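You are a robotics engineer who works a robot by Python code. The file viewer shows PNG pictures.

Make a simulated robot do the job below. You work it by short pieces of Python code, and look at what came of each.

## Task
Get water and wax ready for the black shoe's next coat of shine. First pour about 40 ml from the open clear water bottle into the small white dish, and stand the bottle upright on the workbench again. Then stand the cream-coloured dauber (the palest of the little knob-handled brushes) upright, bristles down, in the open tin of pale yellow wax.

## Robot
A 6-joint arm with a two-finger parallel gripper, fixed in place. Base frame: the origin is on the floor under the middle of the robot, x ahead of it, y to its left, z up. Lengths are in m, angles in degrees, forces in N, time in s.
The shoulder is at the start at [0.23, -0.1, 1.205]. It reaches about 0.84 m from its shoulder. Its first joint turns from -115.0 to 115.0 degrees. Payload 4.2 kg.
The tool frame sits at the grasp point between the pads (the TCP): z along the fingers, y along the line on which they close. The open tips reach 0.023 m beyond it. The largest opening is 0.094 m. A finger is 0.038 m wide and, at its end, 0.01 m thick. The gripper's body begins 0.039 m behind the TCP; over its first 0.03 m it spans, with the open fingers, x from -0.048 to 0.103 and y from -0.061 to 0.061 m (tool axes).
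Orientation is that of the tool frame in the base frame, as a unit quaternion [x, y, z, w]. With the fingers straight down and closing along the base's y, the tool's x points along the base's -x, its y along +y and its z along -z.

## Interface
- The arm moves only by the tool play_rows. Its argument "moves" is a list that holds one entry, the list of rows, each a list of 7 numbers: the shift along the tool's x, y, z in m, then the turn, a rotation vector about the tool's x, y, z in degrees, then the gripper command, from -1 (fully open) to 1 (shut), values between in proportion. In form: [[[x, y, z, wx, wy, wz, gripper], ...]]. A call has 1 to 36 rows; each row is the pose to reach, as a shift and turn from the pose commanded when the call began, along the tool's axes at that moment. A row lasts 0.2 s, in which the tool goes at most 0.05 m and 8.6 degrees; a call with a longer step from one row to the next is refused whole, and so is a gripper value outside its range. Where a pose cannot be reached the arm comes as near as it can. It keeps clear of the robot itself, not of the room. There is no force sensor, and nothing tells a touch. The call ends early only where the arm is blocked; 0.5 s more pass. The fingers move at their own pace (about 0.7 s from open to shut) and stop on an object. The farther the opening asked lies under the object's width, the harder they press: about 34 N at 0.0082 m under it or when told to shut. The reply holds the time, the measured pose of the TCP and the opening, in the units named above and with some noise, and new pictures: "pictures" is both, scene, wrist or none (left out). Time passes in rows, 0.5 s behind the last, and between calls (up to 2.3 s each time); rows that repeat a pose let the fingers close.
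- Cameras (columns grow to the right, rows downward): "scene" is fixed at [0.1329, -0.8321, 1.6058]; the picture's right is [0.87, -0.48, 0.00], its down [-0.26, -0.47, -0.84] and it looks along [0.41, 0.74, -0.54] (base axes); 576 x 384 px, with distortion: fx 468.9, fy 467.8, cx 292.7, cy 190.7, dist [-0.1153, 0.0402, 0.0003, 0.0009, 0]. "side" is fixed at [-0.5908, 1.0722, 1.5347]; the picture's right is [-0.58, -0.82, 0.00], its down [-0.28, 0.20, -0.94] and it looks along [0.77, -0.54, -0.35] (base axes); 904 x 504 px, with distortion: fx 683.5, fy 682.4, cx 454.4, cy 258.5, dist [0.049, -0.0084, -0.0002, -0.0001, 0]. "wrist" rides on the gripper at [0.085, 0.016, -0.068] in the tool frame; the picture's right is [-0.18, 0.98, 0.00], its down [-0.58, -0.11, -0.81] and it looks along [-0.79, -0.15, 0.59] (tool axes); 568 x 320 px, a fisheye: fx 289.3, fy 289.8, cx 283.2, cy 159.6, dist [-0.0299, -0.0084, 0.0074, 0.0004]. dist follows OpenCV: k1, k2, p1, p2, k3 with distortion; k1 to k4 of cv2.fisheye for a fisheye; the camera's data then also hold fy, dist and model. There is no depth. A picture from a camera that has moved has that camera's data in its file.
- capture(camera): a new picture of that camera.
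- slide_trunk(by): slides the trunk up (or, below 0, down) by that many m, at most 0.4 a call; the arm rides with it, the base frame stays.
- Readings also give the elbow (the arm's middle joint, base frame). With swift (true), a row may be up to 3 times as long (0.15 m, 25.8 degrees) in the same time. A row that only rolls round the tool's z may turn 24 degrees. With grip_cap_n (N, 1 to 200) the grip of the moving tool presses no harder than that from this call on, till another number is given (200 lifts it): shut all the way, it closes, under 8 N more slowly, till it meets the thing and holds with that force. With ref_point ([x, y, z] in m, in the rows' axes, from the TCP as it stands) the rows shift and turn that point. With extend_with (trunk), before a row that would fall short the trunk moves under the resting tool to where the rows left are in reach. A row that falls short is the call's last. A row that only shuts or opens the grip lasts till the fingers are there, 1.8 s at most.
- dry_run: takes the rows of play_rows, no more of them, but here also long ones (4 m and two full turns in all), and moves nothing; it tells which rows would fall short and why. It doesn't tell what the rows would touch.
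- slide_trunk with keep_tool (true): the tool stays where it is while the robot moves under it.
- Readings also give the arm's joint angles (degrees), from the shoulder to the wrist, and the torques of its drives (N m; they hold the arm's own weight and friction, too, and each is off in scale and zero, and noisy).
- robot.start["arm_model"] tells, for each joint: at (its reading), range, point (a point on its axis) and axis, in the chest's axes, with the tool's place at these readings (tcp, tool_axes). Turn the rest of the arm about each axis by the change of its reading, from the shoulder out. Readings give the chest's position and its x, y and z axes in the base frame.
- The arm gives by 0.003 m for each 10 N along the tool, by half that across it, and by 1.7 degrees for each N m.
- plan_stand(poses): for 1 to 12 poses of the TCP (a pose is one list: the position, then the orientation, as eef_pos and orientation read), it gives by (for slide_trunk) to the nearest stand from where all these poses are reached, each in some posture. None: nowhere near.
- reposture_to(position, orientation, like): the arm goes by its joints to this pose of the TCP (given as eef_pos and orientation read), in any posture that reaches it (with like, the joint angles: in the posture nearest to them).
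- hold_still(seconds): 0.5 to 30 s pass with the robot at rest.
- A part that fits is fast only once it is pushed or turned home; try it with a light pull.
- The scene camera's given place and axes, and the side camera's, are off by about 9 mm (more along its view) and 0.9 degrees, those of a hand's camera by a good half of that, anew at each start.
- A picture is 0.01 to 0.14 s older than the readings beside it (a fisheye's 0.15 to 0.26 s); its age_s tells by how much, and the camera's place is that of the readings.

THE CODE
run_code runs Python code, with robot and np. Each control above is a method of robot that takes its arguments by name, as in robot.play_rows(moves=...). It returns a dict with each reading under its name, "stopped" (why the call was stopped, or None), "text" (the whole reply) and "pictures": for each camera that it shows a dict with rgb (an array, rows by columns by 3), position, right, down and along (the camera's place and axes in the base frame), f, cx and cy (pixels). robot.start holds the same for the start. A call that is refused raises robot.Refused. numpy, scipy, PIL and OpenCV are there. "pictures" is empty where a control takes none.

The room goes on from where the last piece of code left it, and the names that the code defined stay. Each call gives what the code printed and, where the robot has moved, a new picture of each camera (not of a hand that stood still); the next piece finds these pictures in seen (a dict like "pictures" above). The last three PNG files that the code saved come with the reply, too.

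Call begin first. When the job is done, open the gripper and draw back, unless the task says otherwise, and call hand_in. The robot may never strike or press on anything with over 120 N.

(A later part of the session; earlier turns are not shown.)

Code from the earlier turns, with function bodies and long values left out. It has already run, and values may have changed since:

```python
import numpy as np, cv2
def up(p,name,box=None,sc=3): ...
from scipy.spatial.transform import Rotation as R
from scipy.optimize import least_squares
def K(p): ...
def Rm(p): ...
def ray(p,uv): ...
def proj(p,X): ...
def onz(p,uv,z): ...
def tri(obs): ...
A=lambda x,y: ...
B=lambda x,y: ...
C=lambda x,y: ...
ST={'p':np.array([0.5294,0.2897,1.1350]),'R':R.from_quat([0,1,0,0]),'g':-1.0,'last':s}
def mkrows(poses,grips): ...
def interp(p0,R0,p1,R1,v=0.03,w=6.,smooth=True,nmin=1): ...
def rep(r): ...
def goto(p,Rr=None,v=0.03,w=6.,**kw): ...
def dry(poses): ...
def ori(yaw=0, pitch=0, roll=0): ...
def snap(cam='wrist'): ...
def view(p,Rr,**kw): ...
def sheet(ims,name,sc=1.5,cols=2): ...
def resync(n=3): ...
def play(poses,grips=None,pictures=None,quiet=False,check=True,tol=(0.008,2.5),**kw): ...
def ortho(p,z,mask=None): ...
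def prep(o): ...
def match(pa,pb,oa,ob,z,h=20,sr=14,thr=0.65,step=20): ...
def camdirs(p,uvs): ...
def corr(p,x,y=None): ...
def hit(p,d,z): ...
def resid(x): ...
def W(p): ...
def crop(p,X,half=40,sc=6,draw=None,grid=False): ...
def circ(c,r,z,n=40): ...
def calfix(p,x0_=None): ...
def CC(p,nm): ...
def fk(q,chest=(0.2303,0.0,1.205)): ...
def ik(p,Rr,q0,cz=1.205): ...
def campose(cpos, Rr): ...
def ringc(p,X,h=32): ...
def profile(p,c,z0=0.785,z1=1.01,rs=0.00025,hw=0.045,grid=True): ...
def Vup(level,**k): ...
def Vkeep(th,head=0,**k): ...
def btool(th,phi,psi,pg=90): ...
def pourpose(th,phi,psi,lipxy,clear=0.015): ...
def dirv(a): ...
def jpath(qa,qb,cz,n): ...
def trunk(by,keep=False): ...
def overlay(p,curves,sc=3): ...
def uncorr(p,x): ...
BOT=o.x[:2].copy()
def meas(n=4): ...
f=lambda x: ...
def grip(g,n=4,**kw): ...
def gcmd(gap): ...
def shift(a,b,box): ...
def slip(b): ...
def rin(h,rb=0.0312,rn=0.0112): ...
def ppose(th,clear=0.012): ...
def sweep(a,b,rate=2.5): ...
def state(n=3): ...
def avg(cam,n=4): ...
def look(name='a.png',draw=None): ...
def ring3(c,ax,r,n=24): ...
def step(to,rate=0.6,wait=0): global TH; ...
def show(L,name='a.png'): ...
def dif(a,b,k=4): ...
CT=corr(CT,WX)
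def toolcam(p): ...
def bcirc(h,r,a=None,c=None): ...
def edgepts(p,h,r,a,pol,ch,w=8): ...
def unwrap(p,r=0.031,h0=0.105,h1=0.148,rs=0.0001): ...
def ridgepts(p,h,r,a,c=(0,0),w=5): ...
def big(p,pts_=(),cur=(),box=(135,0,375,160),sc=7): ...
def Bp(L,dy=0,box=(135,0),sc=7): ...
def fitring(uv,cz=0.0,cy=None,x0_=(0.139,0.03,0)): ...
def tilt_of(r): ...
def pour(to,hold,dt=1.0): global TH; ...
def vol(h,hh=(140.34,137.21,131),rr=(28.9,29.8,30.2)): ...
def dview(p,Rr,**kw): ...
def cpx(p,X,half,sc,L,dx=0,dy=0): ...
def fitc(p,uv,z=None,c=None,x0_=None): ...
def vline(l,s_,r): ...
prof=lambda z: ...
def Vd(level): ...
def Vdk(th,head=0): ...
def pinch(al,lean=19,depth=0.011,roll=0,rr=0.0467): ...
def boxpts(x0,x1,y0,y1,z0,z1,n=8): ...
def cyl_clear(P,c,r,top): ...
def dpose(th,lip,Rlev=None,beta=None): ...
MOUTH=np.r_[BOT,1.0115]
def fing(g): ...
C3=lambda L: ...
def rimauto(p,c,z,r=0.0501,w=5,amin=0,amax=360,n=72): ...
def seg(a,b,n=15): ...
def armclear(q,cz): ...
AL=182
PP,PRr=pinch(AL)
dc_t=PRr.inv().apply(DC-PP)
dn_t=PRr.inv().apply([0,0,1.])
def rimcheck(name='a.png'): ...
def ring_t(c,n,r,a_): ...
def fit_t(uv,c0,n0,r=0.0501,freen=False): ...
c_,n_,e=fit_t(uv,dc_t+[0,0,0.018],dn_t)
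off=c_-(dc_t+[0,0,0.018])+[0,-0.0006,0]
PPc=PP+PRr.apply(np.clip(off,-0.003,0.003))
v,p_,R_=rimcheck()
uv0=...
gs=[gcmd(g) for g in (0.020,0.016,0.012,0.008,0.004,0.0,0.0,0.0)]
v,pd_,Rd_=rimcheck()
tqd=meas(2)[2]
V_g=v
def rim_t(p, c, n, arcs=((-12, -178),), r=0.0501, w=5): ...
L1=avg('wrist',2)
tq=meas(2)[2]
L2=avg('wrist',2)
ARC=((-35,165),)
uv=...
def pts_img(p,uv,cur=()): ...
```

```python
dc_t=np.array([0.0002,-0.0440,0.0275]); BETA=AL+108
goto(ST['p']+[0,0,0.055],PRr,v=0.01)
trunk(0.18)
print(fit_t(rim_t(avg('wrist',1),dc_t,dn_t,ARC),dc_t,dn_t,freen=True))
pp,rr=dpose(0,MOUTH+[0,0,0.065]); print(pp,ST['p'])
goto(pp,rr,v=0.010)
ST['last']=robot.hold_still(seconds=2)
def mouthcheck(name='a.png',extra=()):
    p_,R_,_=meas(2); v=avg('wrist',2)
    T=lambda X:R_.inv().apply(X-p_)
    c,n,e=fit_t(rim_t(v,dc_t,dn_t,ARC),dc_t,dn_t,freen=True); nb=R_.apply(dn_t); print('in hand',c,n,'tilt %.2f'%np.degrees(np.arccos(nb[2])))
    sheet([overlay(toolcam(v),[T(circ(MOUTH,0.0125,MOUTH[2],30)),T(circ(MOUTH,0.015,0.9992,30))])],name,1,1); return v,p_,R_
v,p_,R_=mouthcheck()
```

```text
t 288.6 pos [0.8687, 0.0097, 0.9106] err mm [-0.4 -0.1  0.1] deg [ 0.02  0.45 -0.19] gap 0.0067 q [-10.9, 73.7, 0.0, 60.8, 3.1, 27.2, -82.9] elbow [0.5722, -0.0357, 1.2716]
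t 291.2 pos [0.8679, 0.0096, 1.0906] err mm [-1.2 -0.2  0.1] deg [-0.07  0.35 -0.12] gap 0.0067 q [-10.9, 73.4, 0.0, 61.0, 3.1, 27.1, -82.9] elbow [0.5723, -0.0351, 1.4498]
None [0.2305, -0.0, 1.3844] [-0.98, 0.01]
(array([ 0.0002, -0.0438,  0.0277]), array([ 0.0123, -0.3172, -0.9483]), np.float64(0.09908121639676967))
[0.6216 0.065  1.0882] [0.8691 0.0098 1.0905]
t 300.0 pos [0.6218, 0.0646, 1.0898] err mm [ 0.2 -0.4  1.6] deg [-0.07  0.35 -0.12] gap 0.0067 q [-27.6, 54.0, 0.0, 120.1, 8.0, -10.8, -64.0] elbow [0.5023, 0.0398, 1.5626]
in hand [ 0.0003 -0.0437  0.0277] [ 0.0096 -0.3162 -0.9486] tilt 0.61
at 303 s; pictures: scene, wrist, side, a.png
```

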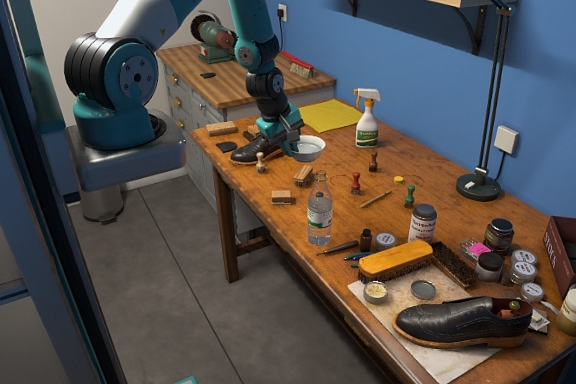

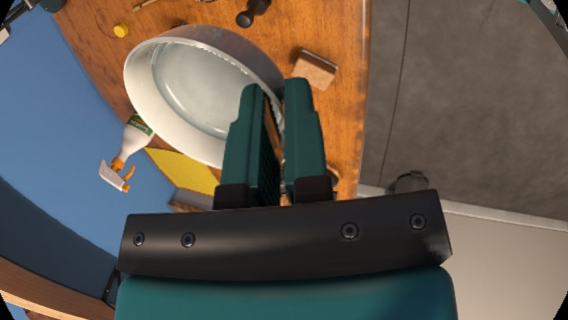

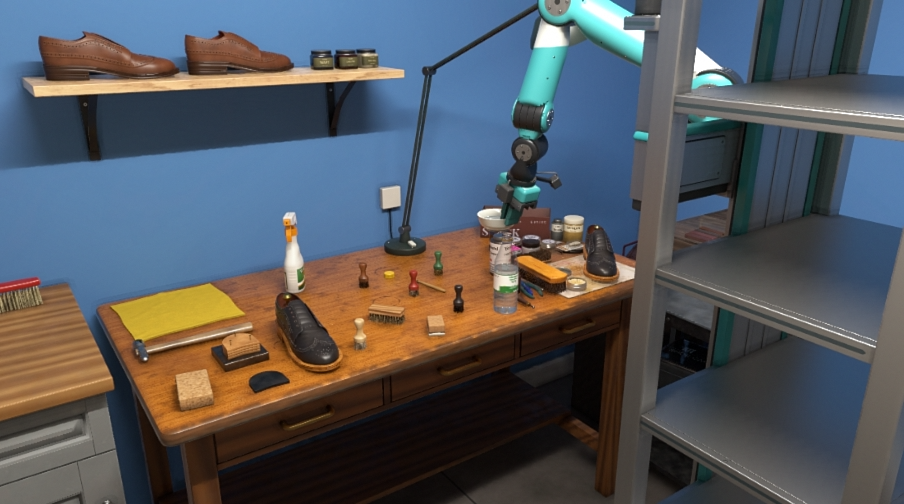

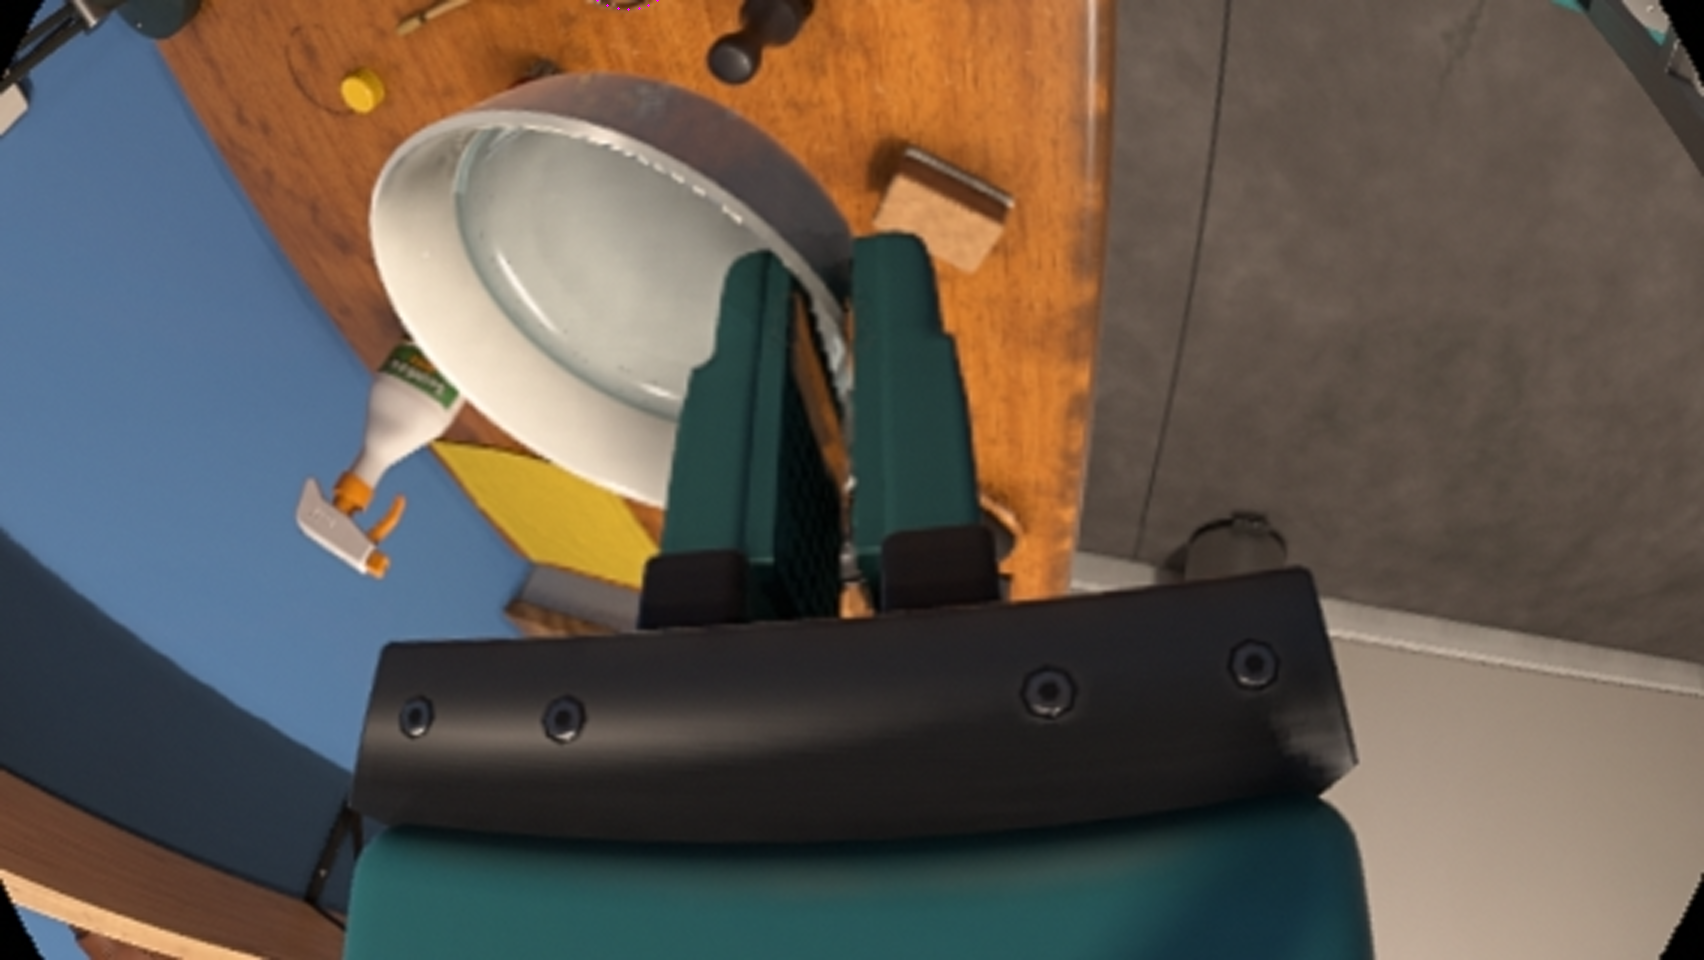

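```python
LEV0=v
oz=np.array([0.800,0.803,0.806,0.809,0.812,0.815,0.821,0.827,0.8354])-0.8354; orr=np.array([30.7,33.6,36.6,39.3,41.5,43.1,45.8,47.4,50.2])/1e3
zz_=np.linspace(oz[0],0,40); aa_=np.radians(np.arange(0,360,2.))
DS=np.array([[r*np.cos(a_),r*np.sin(a_),z] for z,r in zip(zz_,np.interp(zz_,oz,orr)) for a_ in aa_])
def dclear(th,back,h):
    b=dirv(BETA); Rt=R.from_rotvec(np.cross([0,0,1.],b)*np.radians(th)); P=MOUTH-back*b+[0,0,h]+Rt.apply(DS-0.05*b)
    return min(cyl_clear(P,BOT,0.0135,MOUTH[2]),cyl_clear(P,BOT,0.017,1.002))
for th in (13,17,20,24): print(th,[(h,dclear(th,0.004,h)) for h in (0.012,0.015,0.018,0.022,0.03)])
def dsweep(th0,l0,th1,l1,n):
    out=[]
    for t in np.arange(1,n+1)/n:
        t=3*t*t-2*t**3; out.append(dpose(th0+(th1-th0)*t,l0+(l1-l0)*t))
    return out
DT,DL=0,MOUTH+[0,0,0.065]
def dgo(th,lip,n,**kw):
    global DT,DL
    r=play(dsweep(DT,DL,th,np.array(lip),n),**kw); DT,DL=th,np.array(lip); return r
bb=dirv(BETA)
dgo(13,MOUTH-0.004*bb+[0,0,0.032],20)
ST['last']=robot.hold_still(seconds=1)
v,p_,R_=mouthcheck()
a,b=avg('scene',4),avg('side',4)
D_=[circ(MOUTH,0.0125,MOUTH[2],20),p_+R_.apply(ring_t(dc_t,dn_t,0.05,np.linspace(0,6.28,60)))]
sheet([crop(a,MOUTH+[0,0,0.02],30,14,draw=D_),crop(b,MOUTH+[0,0,0.02],30,14,draw=D_)],'b.png',1,2)
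```

```text
13 [(0.012, np.float64(0.0)), (0.015, np.float64(0.0)), (0.018, np.float64(0.0013)), (0.022, np.float64(0.0038)), (0.03, np.float64(0.0096))]
17 [(0.012, np.float64(0.0)), (0.015, np.float64(0.0008)), (0.018, np.float64(0.0026)), (0.022, np.float64(0.0054)), (0.03, np.float64(0.0114))]
20 [(0.012, np.float64(0.0)), (0.015, np.float64(0.0016)), (0.018, np.float64(0.0037)), (0.022, np.float64(0.0065)), (0.03, np.float64(0.0127))]
24 [(0.012, np.float64(0.0005)), (0.015, np.float64(0.0028)), (0.018, np.float64(0.005)), (0.022, np.float64(0.008)), (0.03, np.float64(0.0144))]
t 307.4 pos [0.6219, 0.0643, 1.0708] err mm [ 0.2 -0.4  1.1] deg [-0.01  0.13 -0.09] gap 0.0067 q [-18.5, 57.1, 0.0, 119.3, -7.4, -14.2, -72.0] elbow [0.5249, -0.0012, 1.543]
in hand [-0.0001 -0.0442  0.0284] [ 0.0138 -0.3153 -0.9489] tilt 13.03
at 309 s; pictures: scene, wrist, side, a.png, b.png
```

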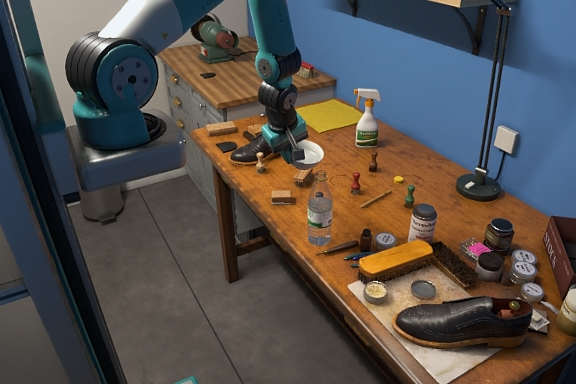

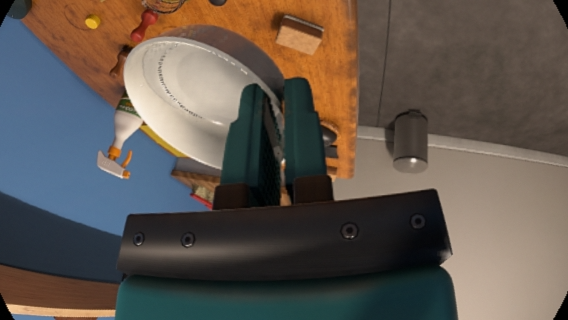

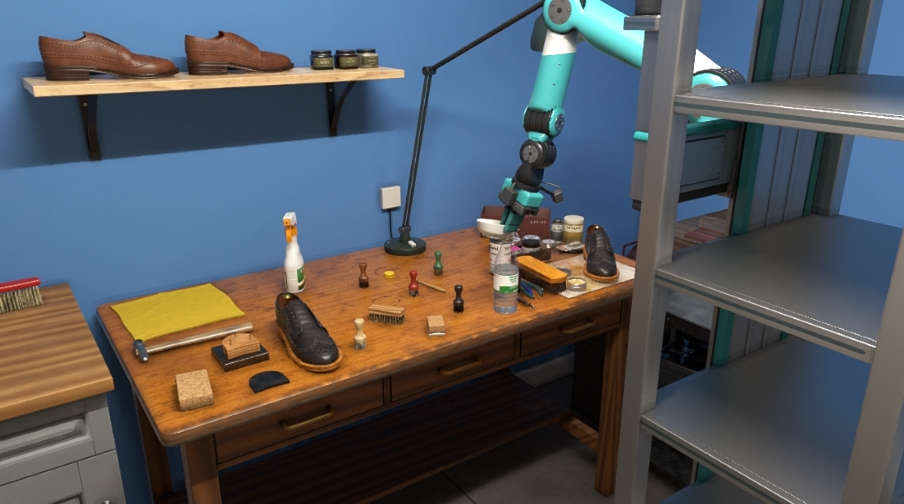

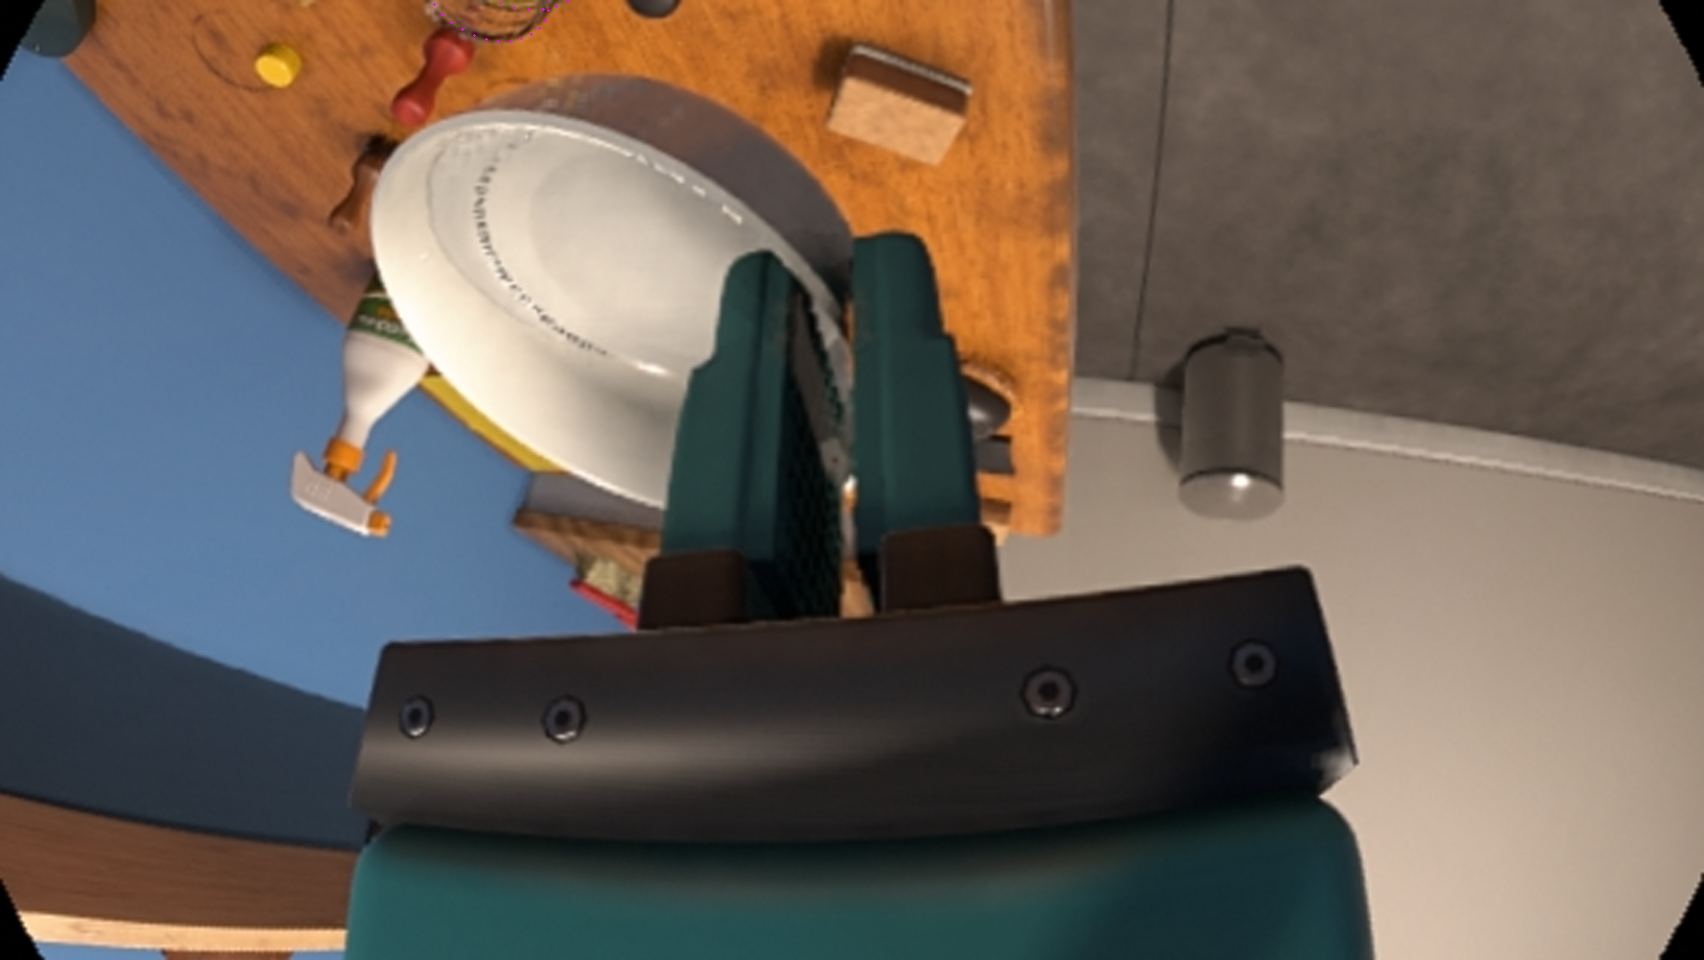

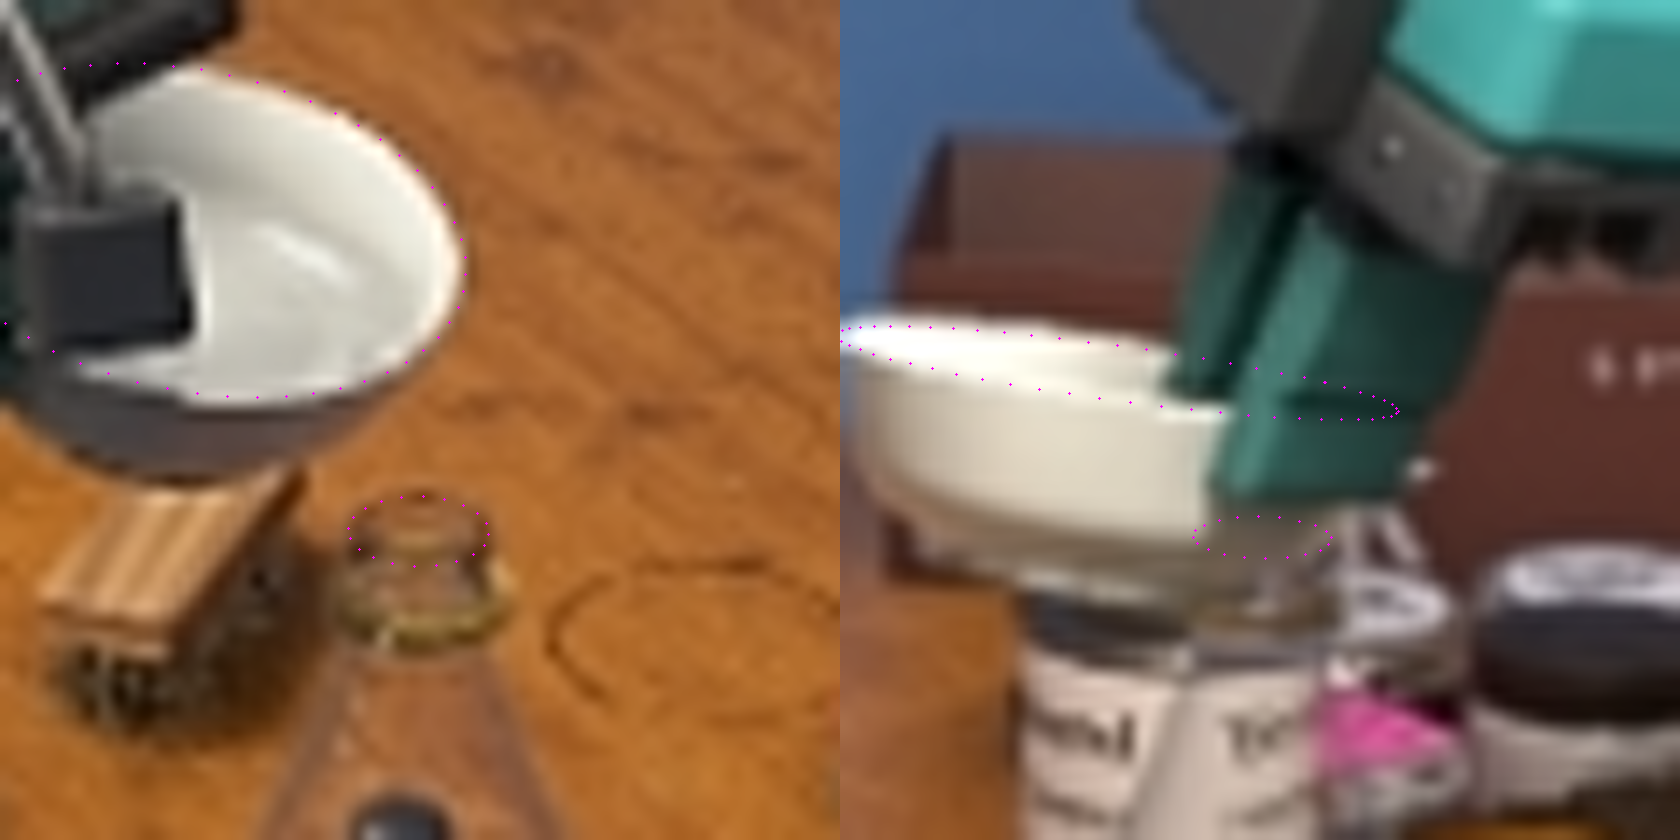

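```python
dgo(17.5,MOUTH-0.0035*bb+[0,0,0.020],16)
ST['last']=robot.hold_still(seconds=1)
def liplook(draw=True):
    p_,R_,_=meas(1); v=avg('wrist',2); a=avg('scene',3)
    T=lambda X:R_.inv().apply(X-p_)
    nb=R_.apply(dn_t); th=np.degrees(np.arccos(nb[2])); rim=p_+R_.apply(ring_t(dc_t,dn_t,0.05,np.linspace(0,6.283,720))); lip=rim[rim[:,2].argmin()]
    print('t',ST['last']['clock'],'tilt %.2f'%th,'lip-mouth mm',np.round((lip-MOUTH)*1e3,1),'along',round((lip-MOUTH)@bb*1e3,1),'keep %.1f'%Vdk(th))
    cur=[T(circ(MOUTH,0.0125,MOUTH[2],24)),T(lip-np.outer(np.linspace(0,0.02,5),[0,0,1]))]
    return dict(v=v,a=a,cur=cur,th=th)
def lipimg(l,draw=True,sc=8): return big(l['v'],cur=l['cur'] if draw else (),box=(105,0,215,100),sc=sc)
LL=[liplook()]
sheet([lipimg(LL[-1]),crop(LL[-1]['a'],MOUTH+[0,0,0.01],25,16)],'a.png',1,2)
```

```text
t 312.7 pos [0.6221, 0.0618, 1.0637] err mm [-0.5 -0.4  1.3] deg [0.03 0.37 0.02] gap 0.0067 q [-15.0, 58.8, 0.0, 118.3, -12.8, -13.9, -75.3] elbow [0.5365, -0.0184, 1.5352]
t 314.2 tilt 17.66 lip-mouth mm [-0.9  3.4 21. ] along -3.5 keep 62.2
at 314 s; pictures: scene, wrist, side, a.png
```

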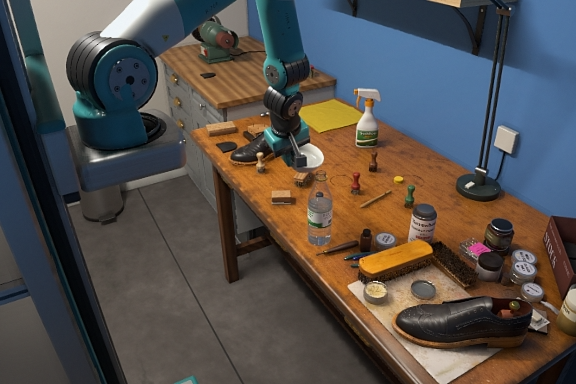

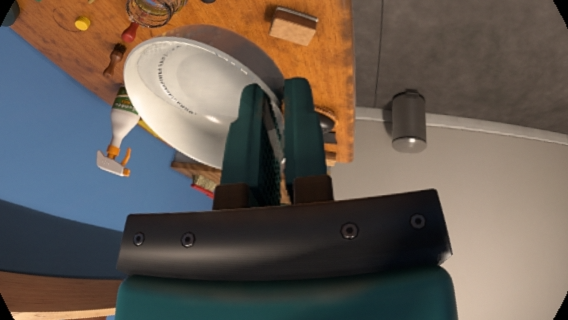

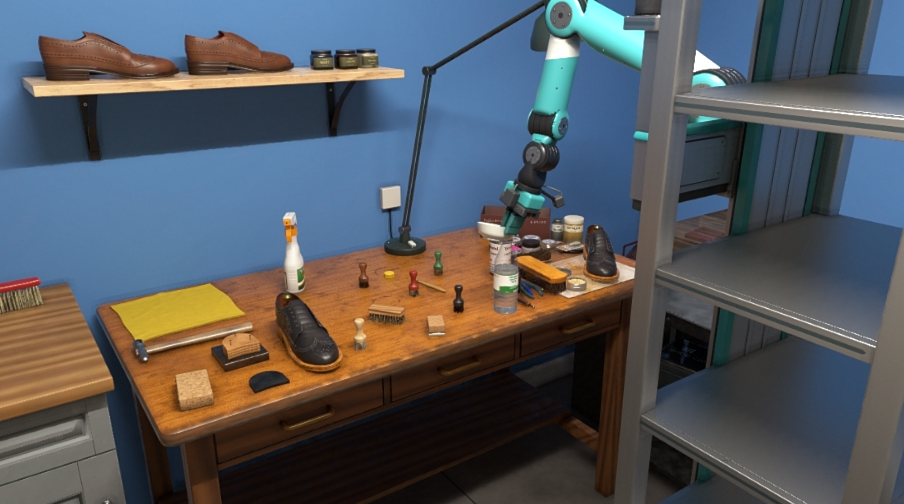

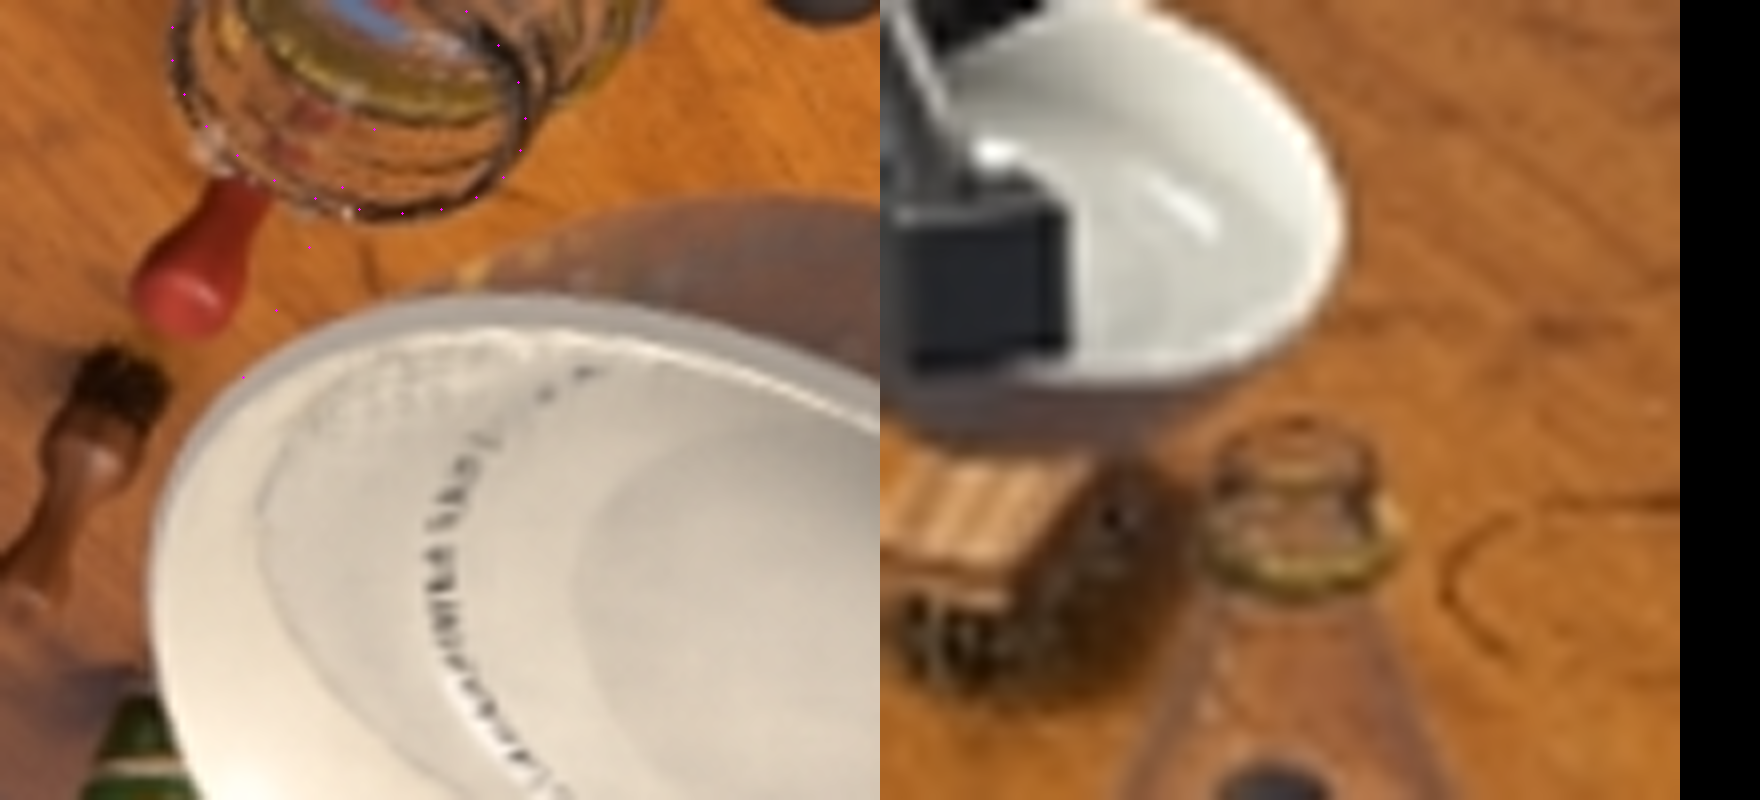

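```python
def dstep(th,h=0.0175,back=0.003,n=6,wait=0):
    dgo(th,MOUTH-back*bb+[0,0,h],n,quiet=True)
    if wait: ST['last']=robot.hold_still(seconds=wait)
    LL.append(liplook())
def dshow(k=2):
    ims=[]
    for l in LL[-k:]: ims+=[lipimg(l,False),crop(l['a'],MOUTH+[0,0,0.0],25,16)]
    sheet(ims,'a.png',1,2)
dstep(19.0,0.018); dstep(20.0); dshow()
```

```text
t 316.4 tilt 19.11 lip-mouth mm [-1.9  3.3 18.2] along -3.7 keep 56.3
t 318.4 tilt 19.70 lip-mouth mm [-1.8  2.  18.9] along -2.5 keep 54.0
at 318 s; pictures: scene, wrist, side, a.png
```

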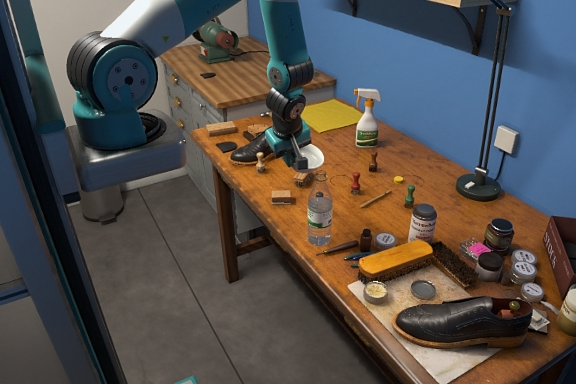

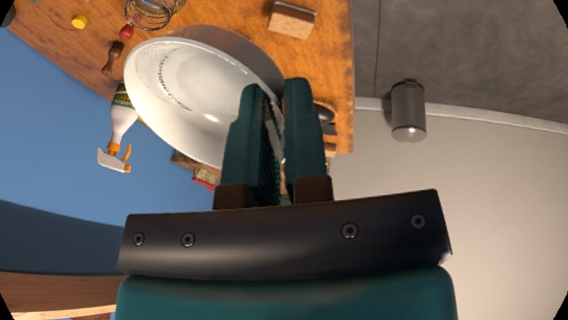

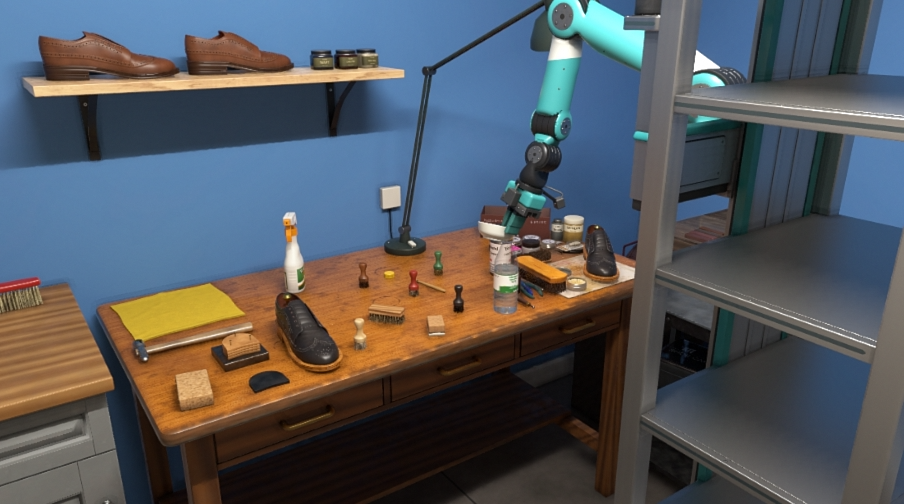

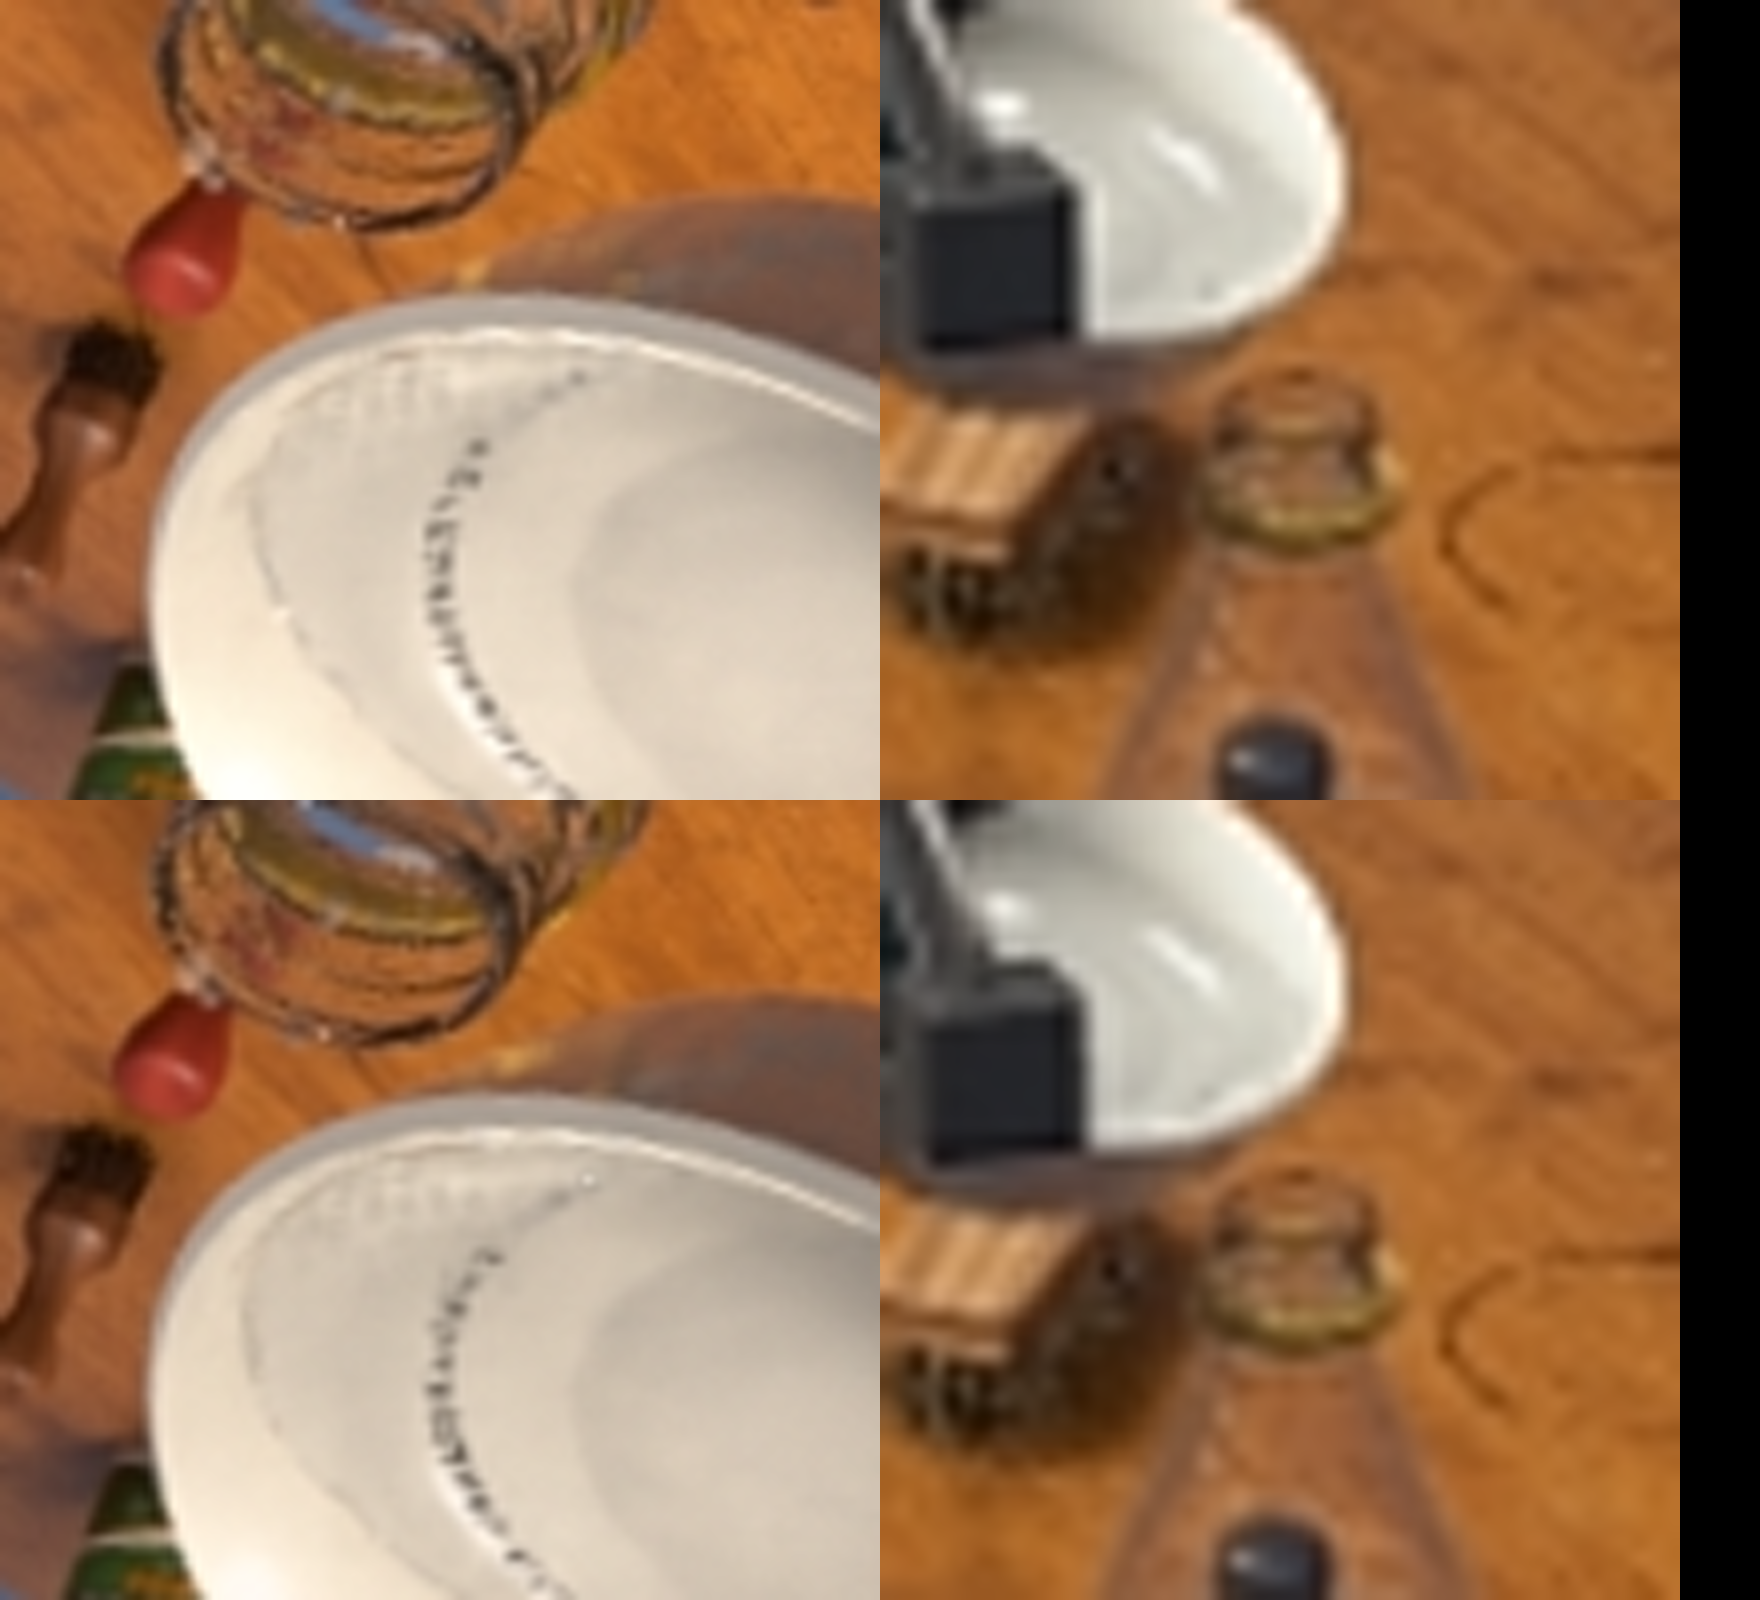

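```python
def dstep(th,h=0.017,back=0.003,n=4,k=2):
    r=dgo(th,MOUTH-back*bb+[0,0,h],n,quiet=True); fs=[avg('wrist',1)]
    l=liplook(); fs.append(l['v'])
    for i in range(k-1):
        ST['last']=robot.hold_still(seconds=0.5); fs.append(avg('wrist',1))
    l['fs']=fs; LL.append(l)
def dshow(k=2):
    ims=[]
    for l in LL[-k:]: ims+=[big(f_,box=(110,0,200,80),sc=5) for f_ in l['fs'][:3]]+[crop(l['a'],MOUTH+[0,0,-0.01],25,8)]
    sheet(ims,'a.png',1,4)
dstep(20.7); dstep(21.3); dshow()
```

```text
t 319.9 tilt 20.51 lip-mouth mm [-2.   2.1 18.5] along -2.7 keep 50.9
t 321.9 tilt 21.19 lip-mouth mm [-0.2  1.6 18.4] along -1.5 keep 48.3
at 322 s; pictures: scene, wrist, side, a.png
```

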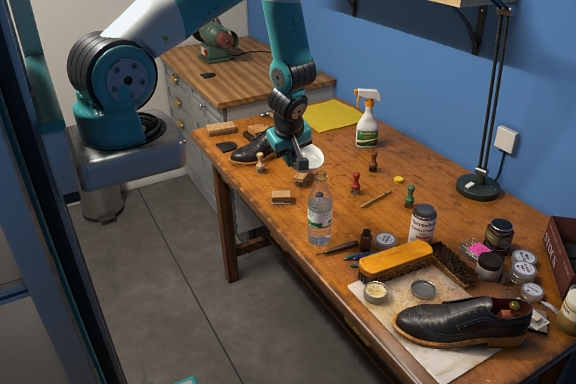

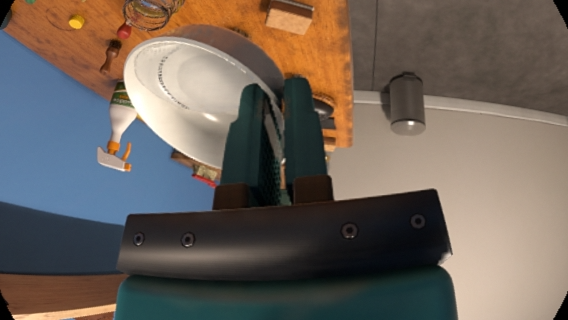

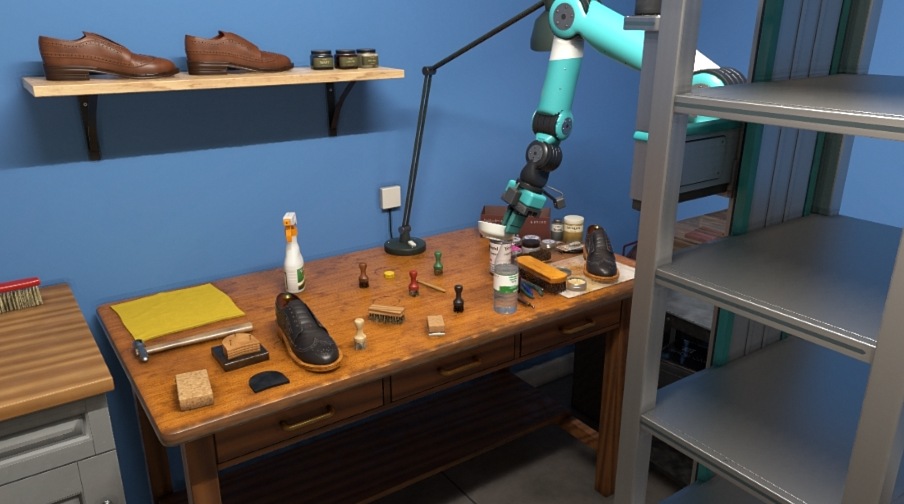

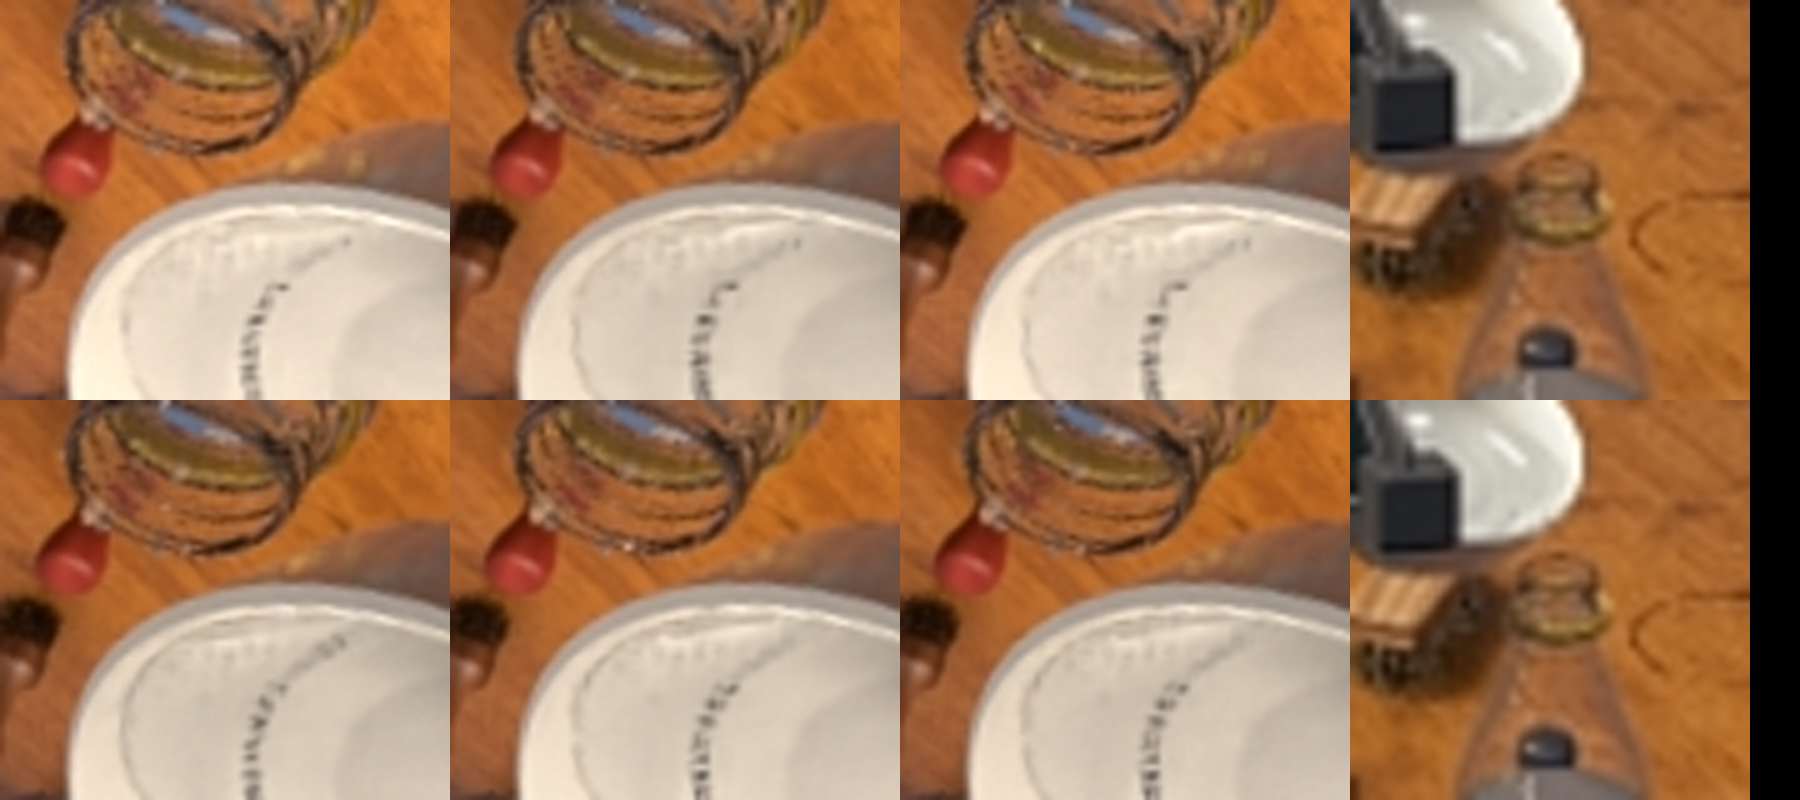

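```python
REFS=(avg('scene',6),avg('side',6))
dstep(21.8,back=0.0035); dstep(22.3,back=0.0035); dshow()
def spillview(name='b.png'):
    a,b=avg('scene',4),avg('side',4); X=[0.69,0.03,0.91]
    sheet([crop(a,X,55,8),crop(dif(a,REFS[0],5),X,55,8),crop(b,X,55,8),crop(dif(b,REFS[1],5),X,55,8)],name,1,2)
spillview()
```

```text
t 323.9 tilt 21.53 lip-mouth mm [-0.2  2.  18.2] along -2.0 keep 47.1
t 326.2 tilt 22.28 lip-mouth mm [-1.1  3.8 17.7] along -3.9 keep 44.5
at 327 s; pictures: scene, wrist, side, a.png, b.png
```

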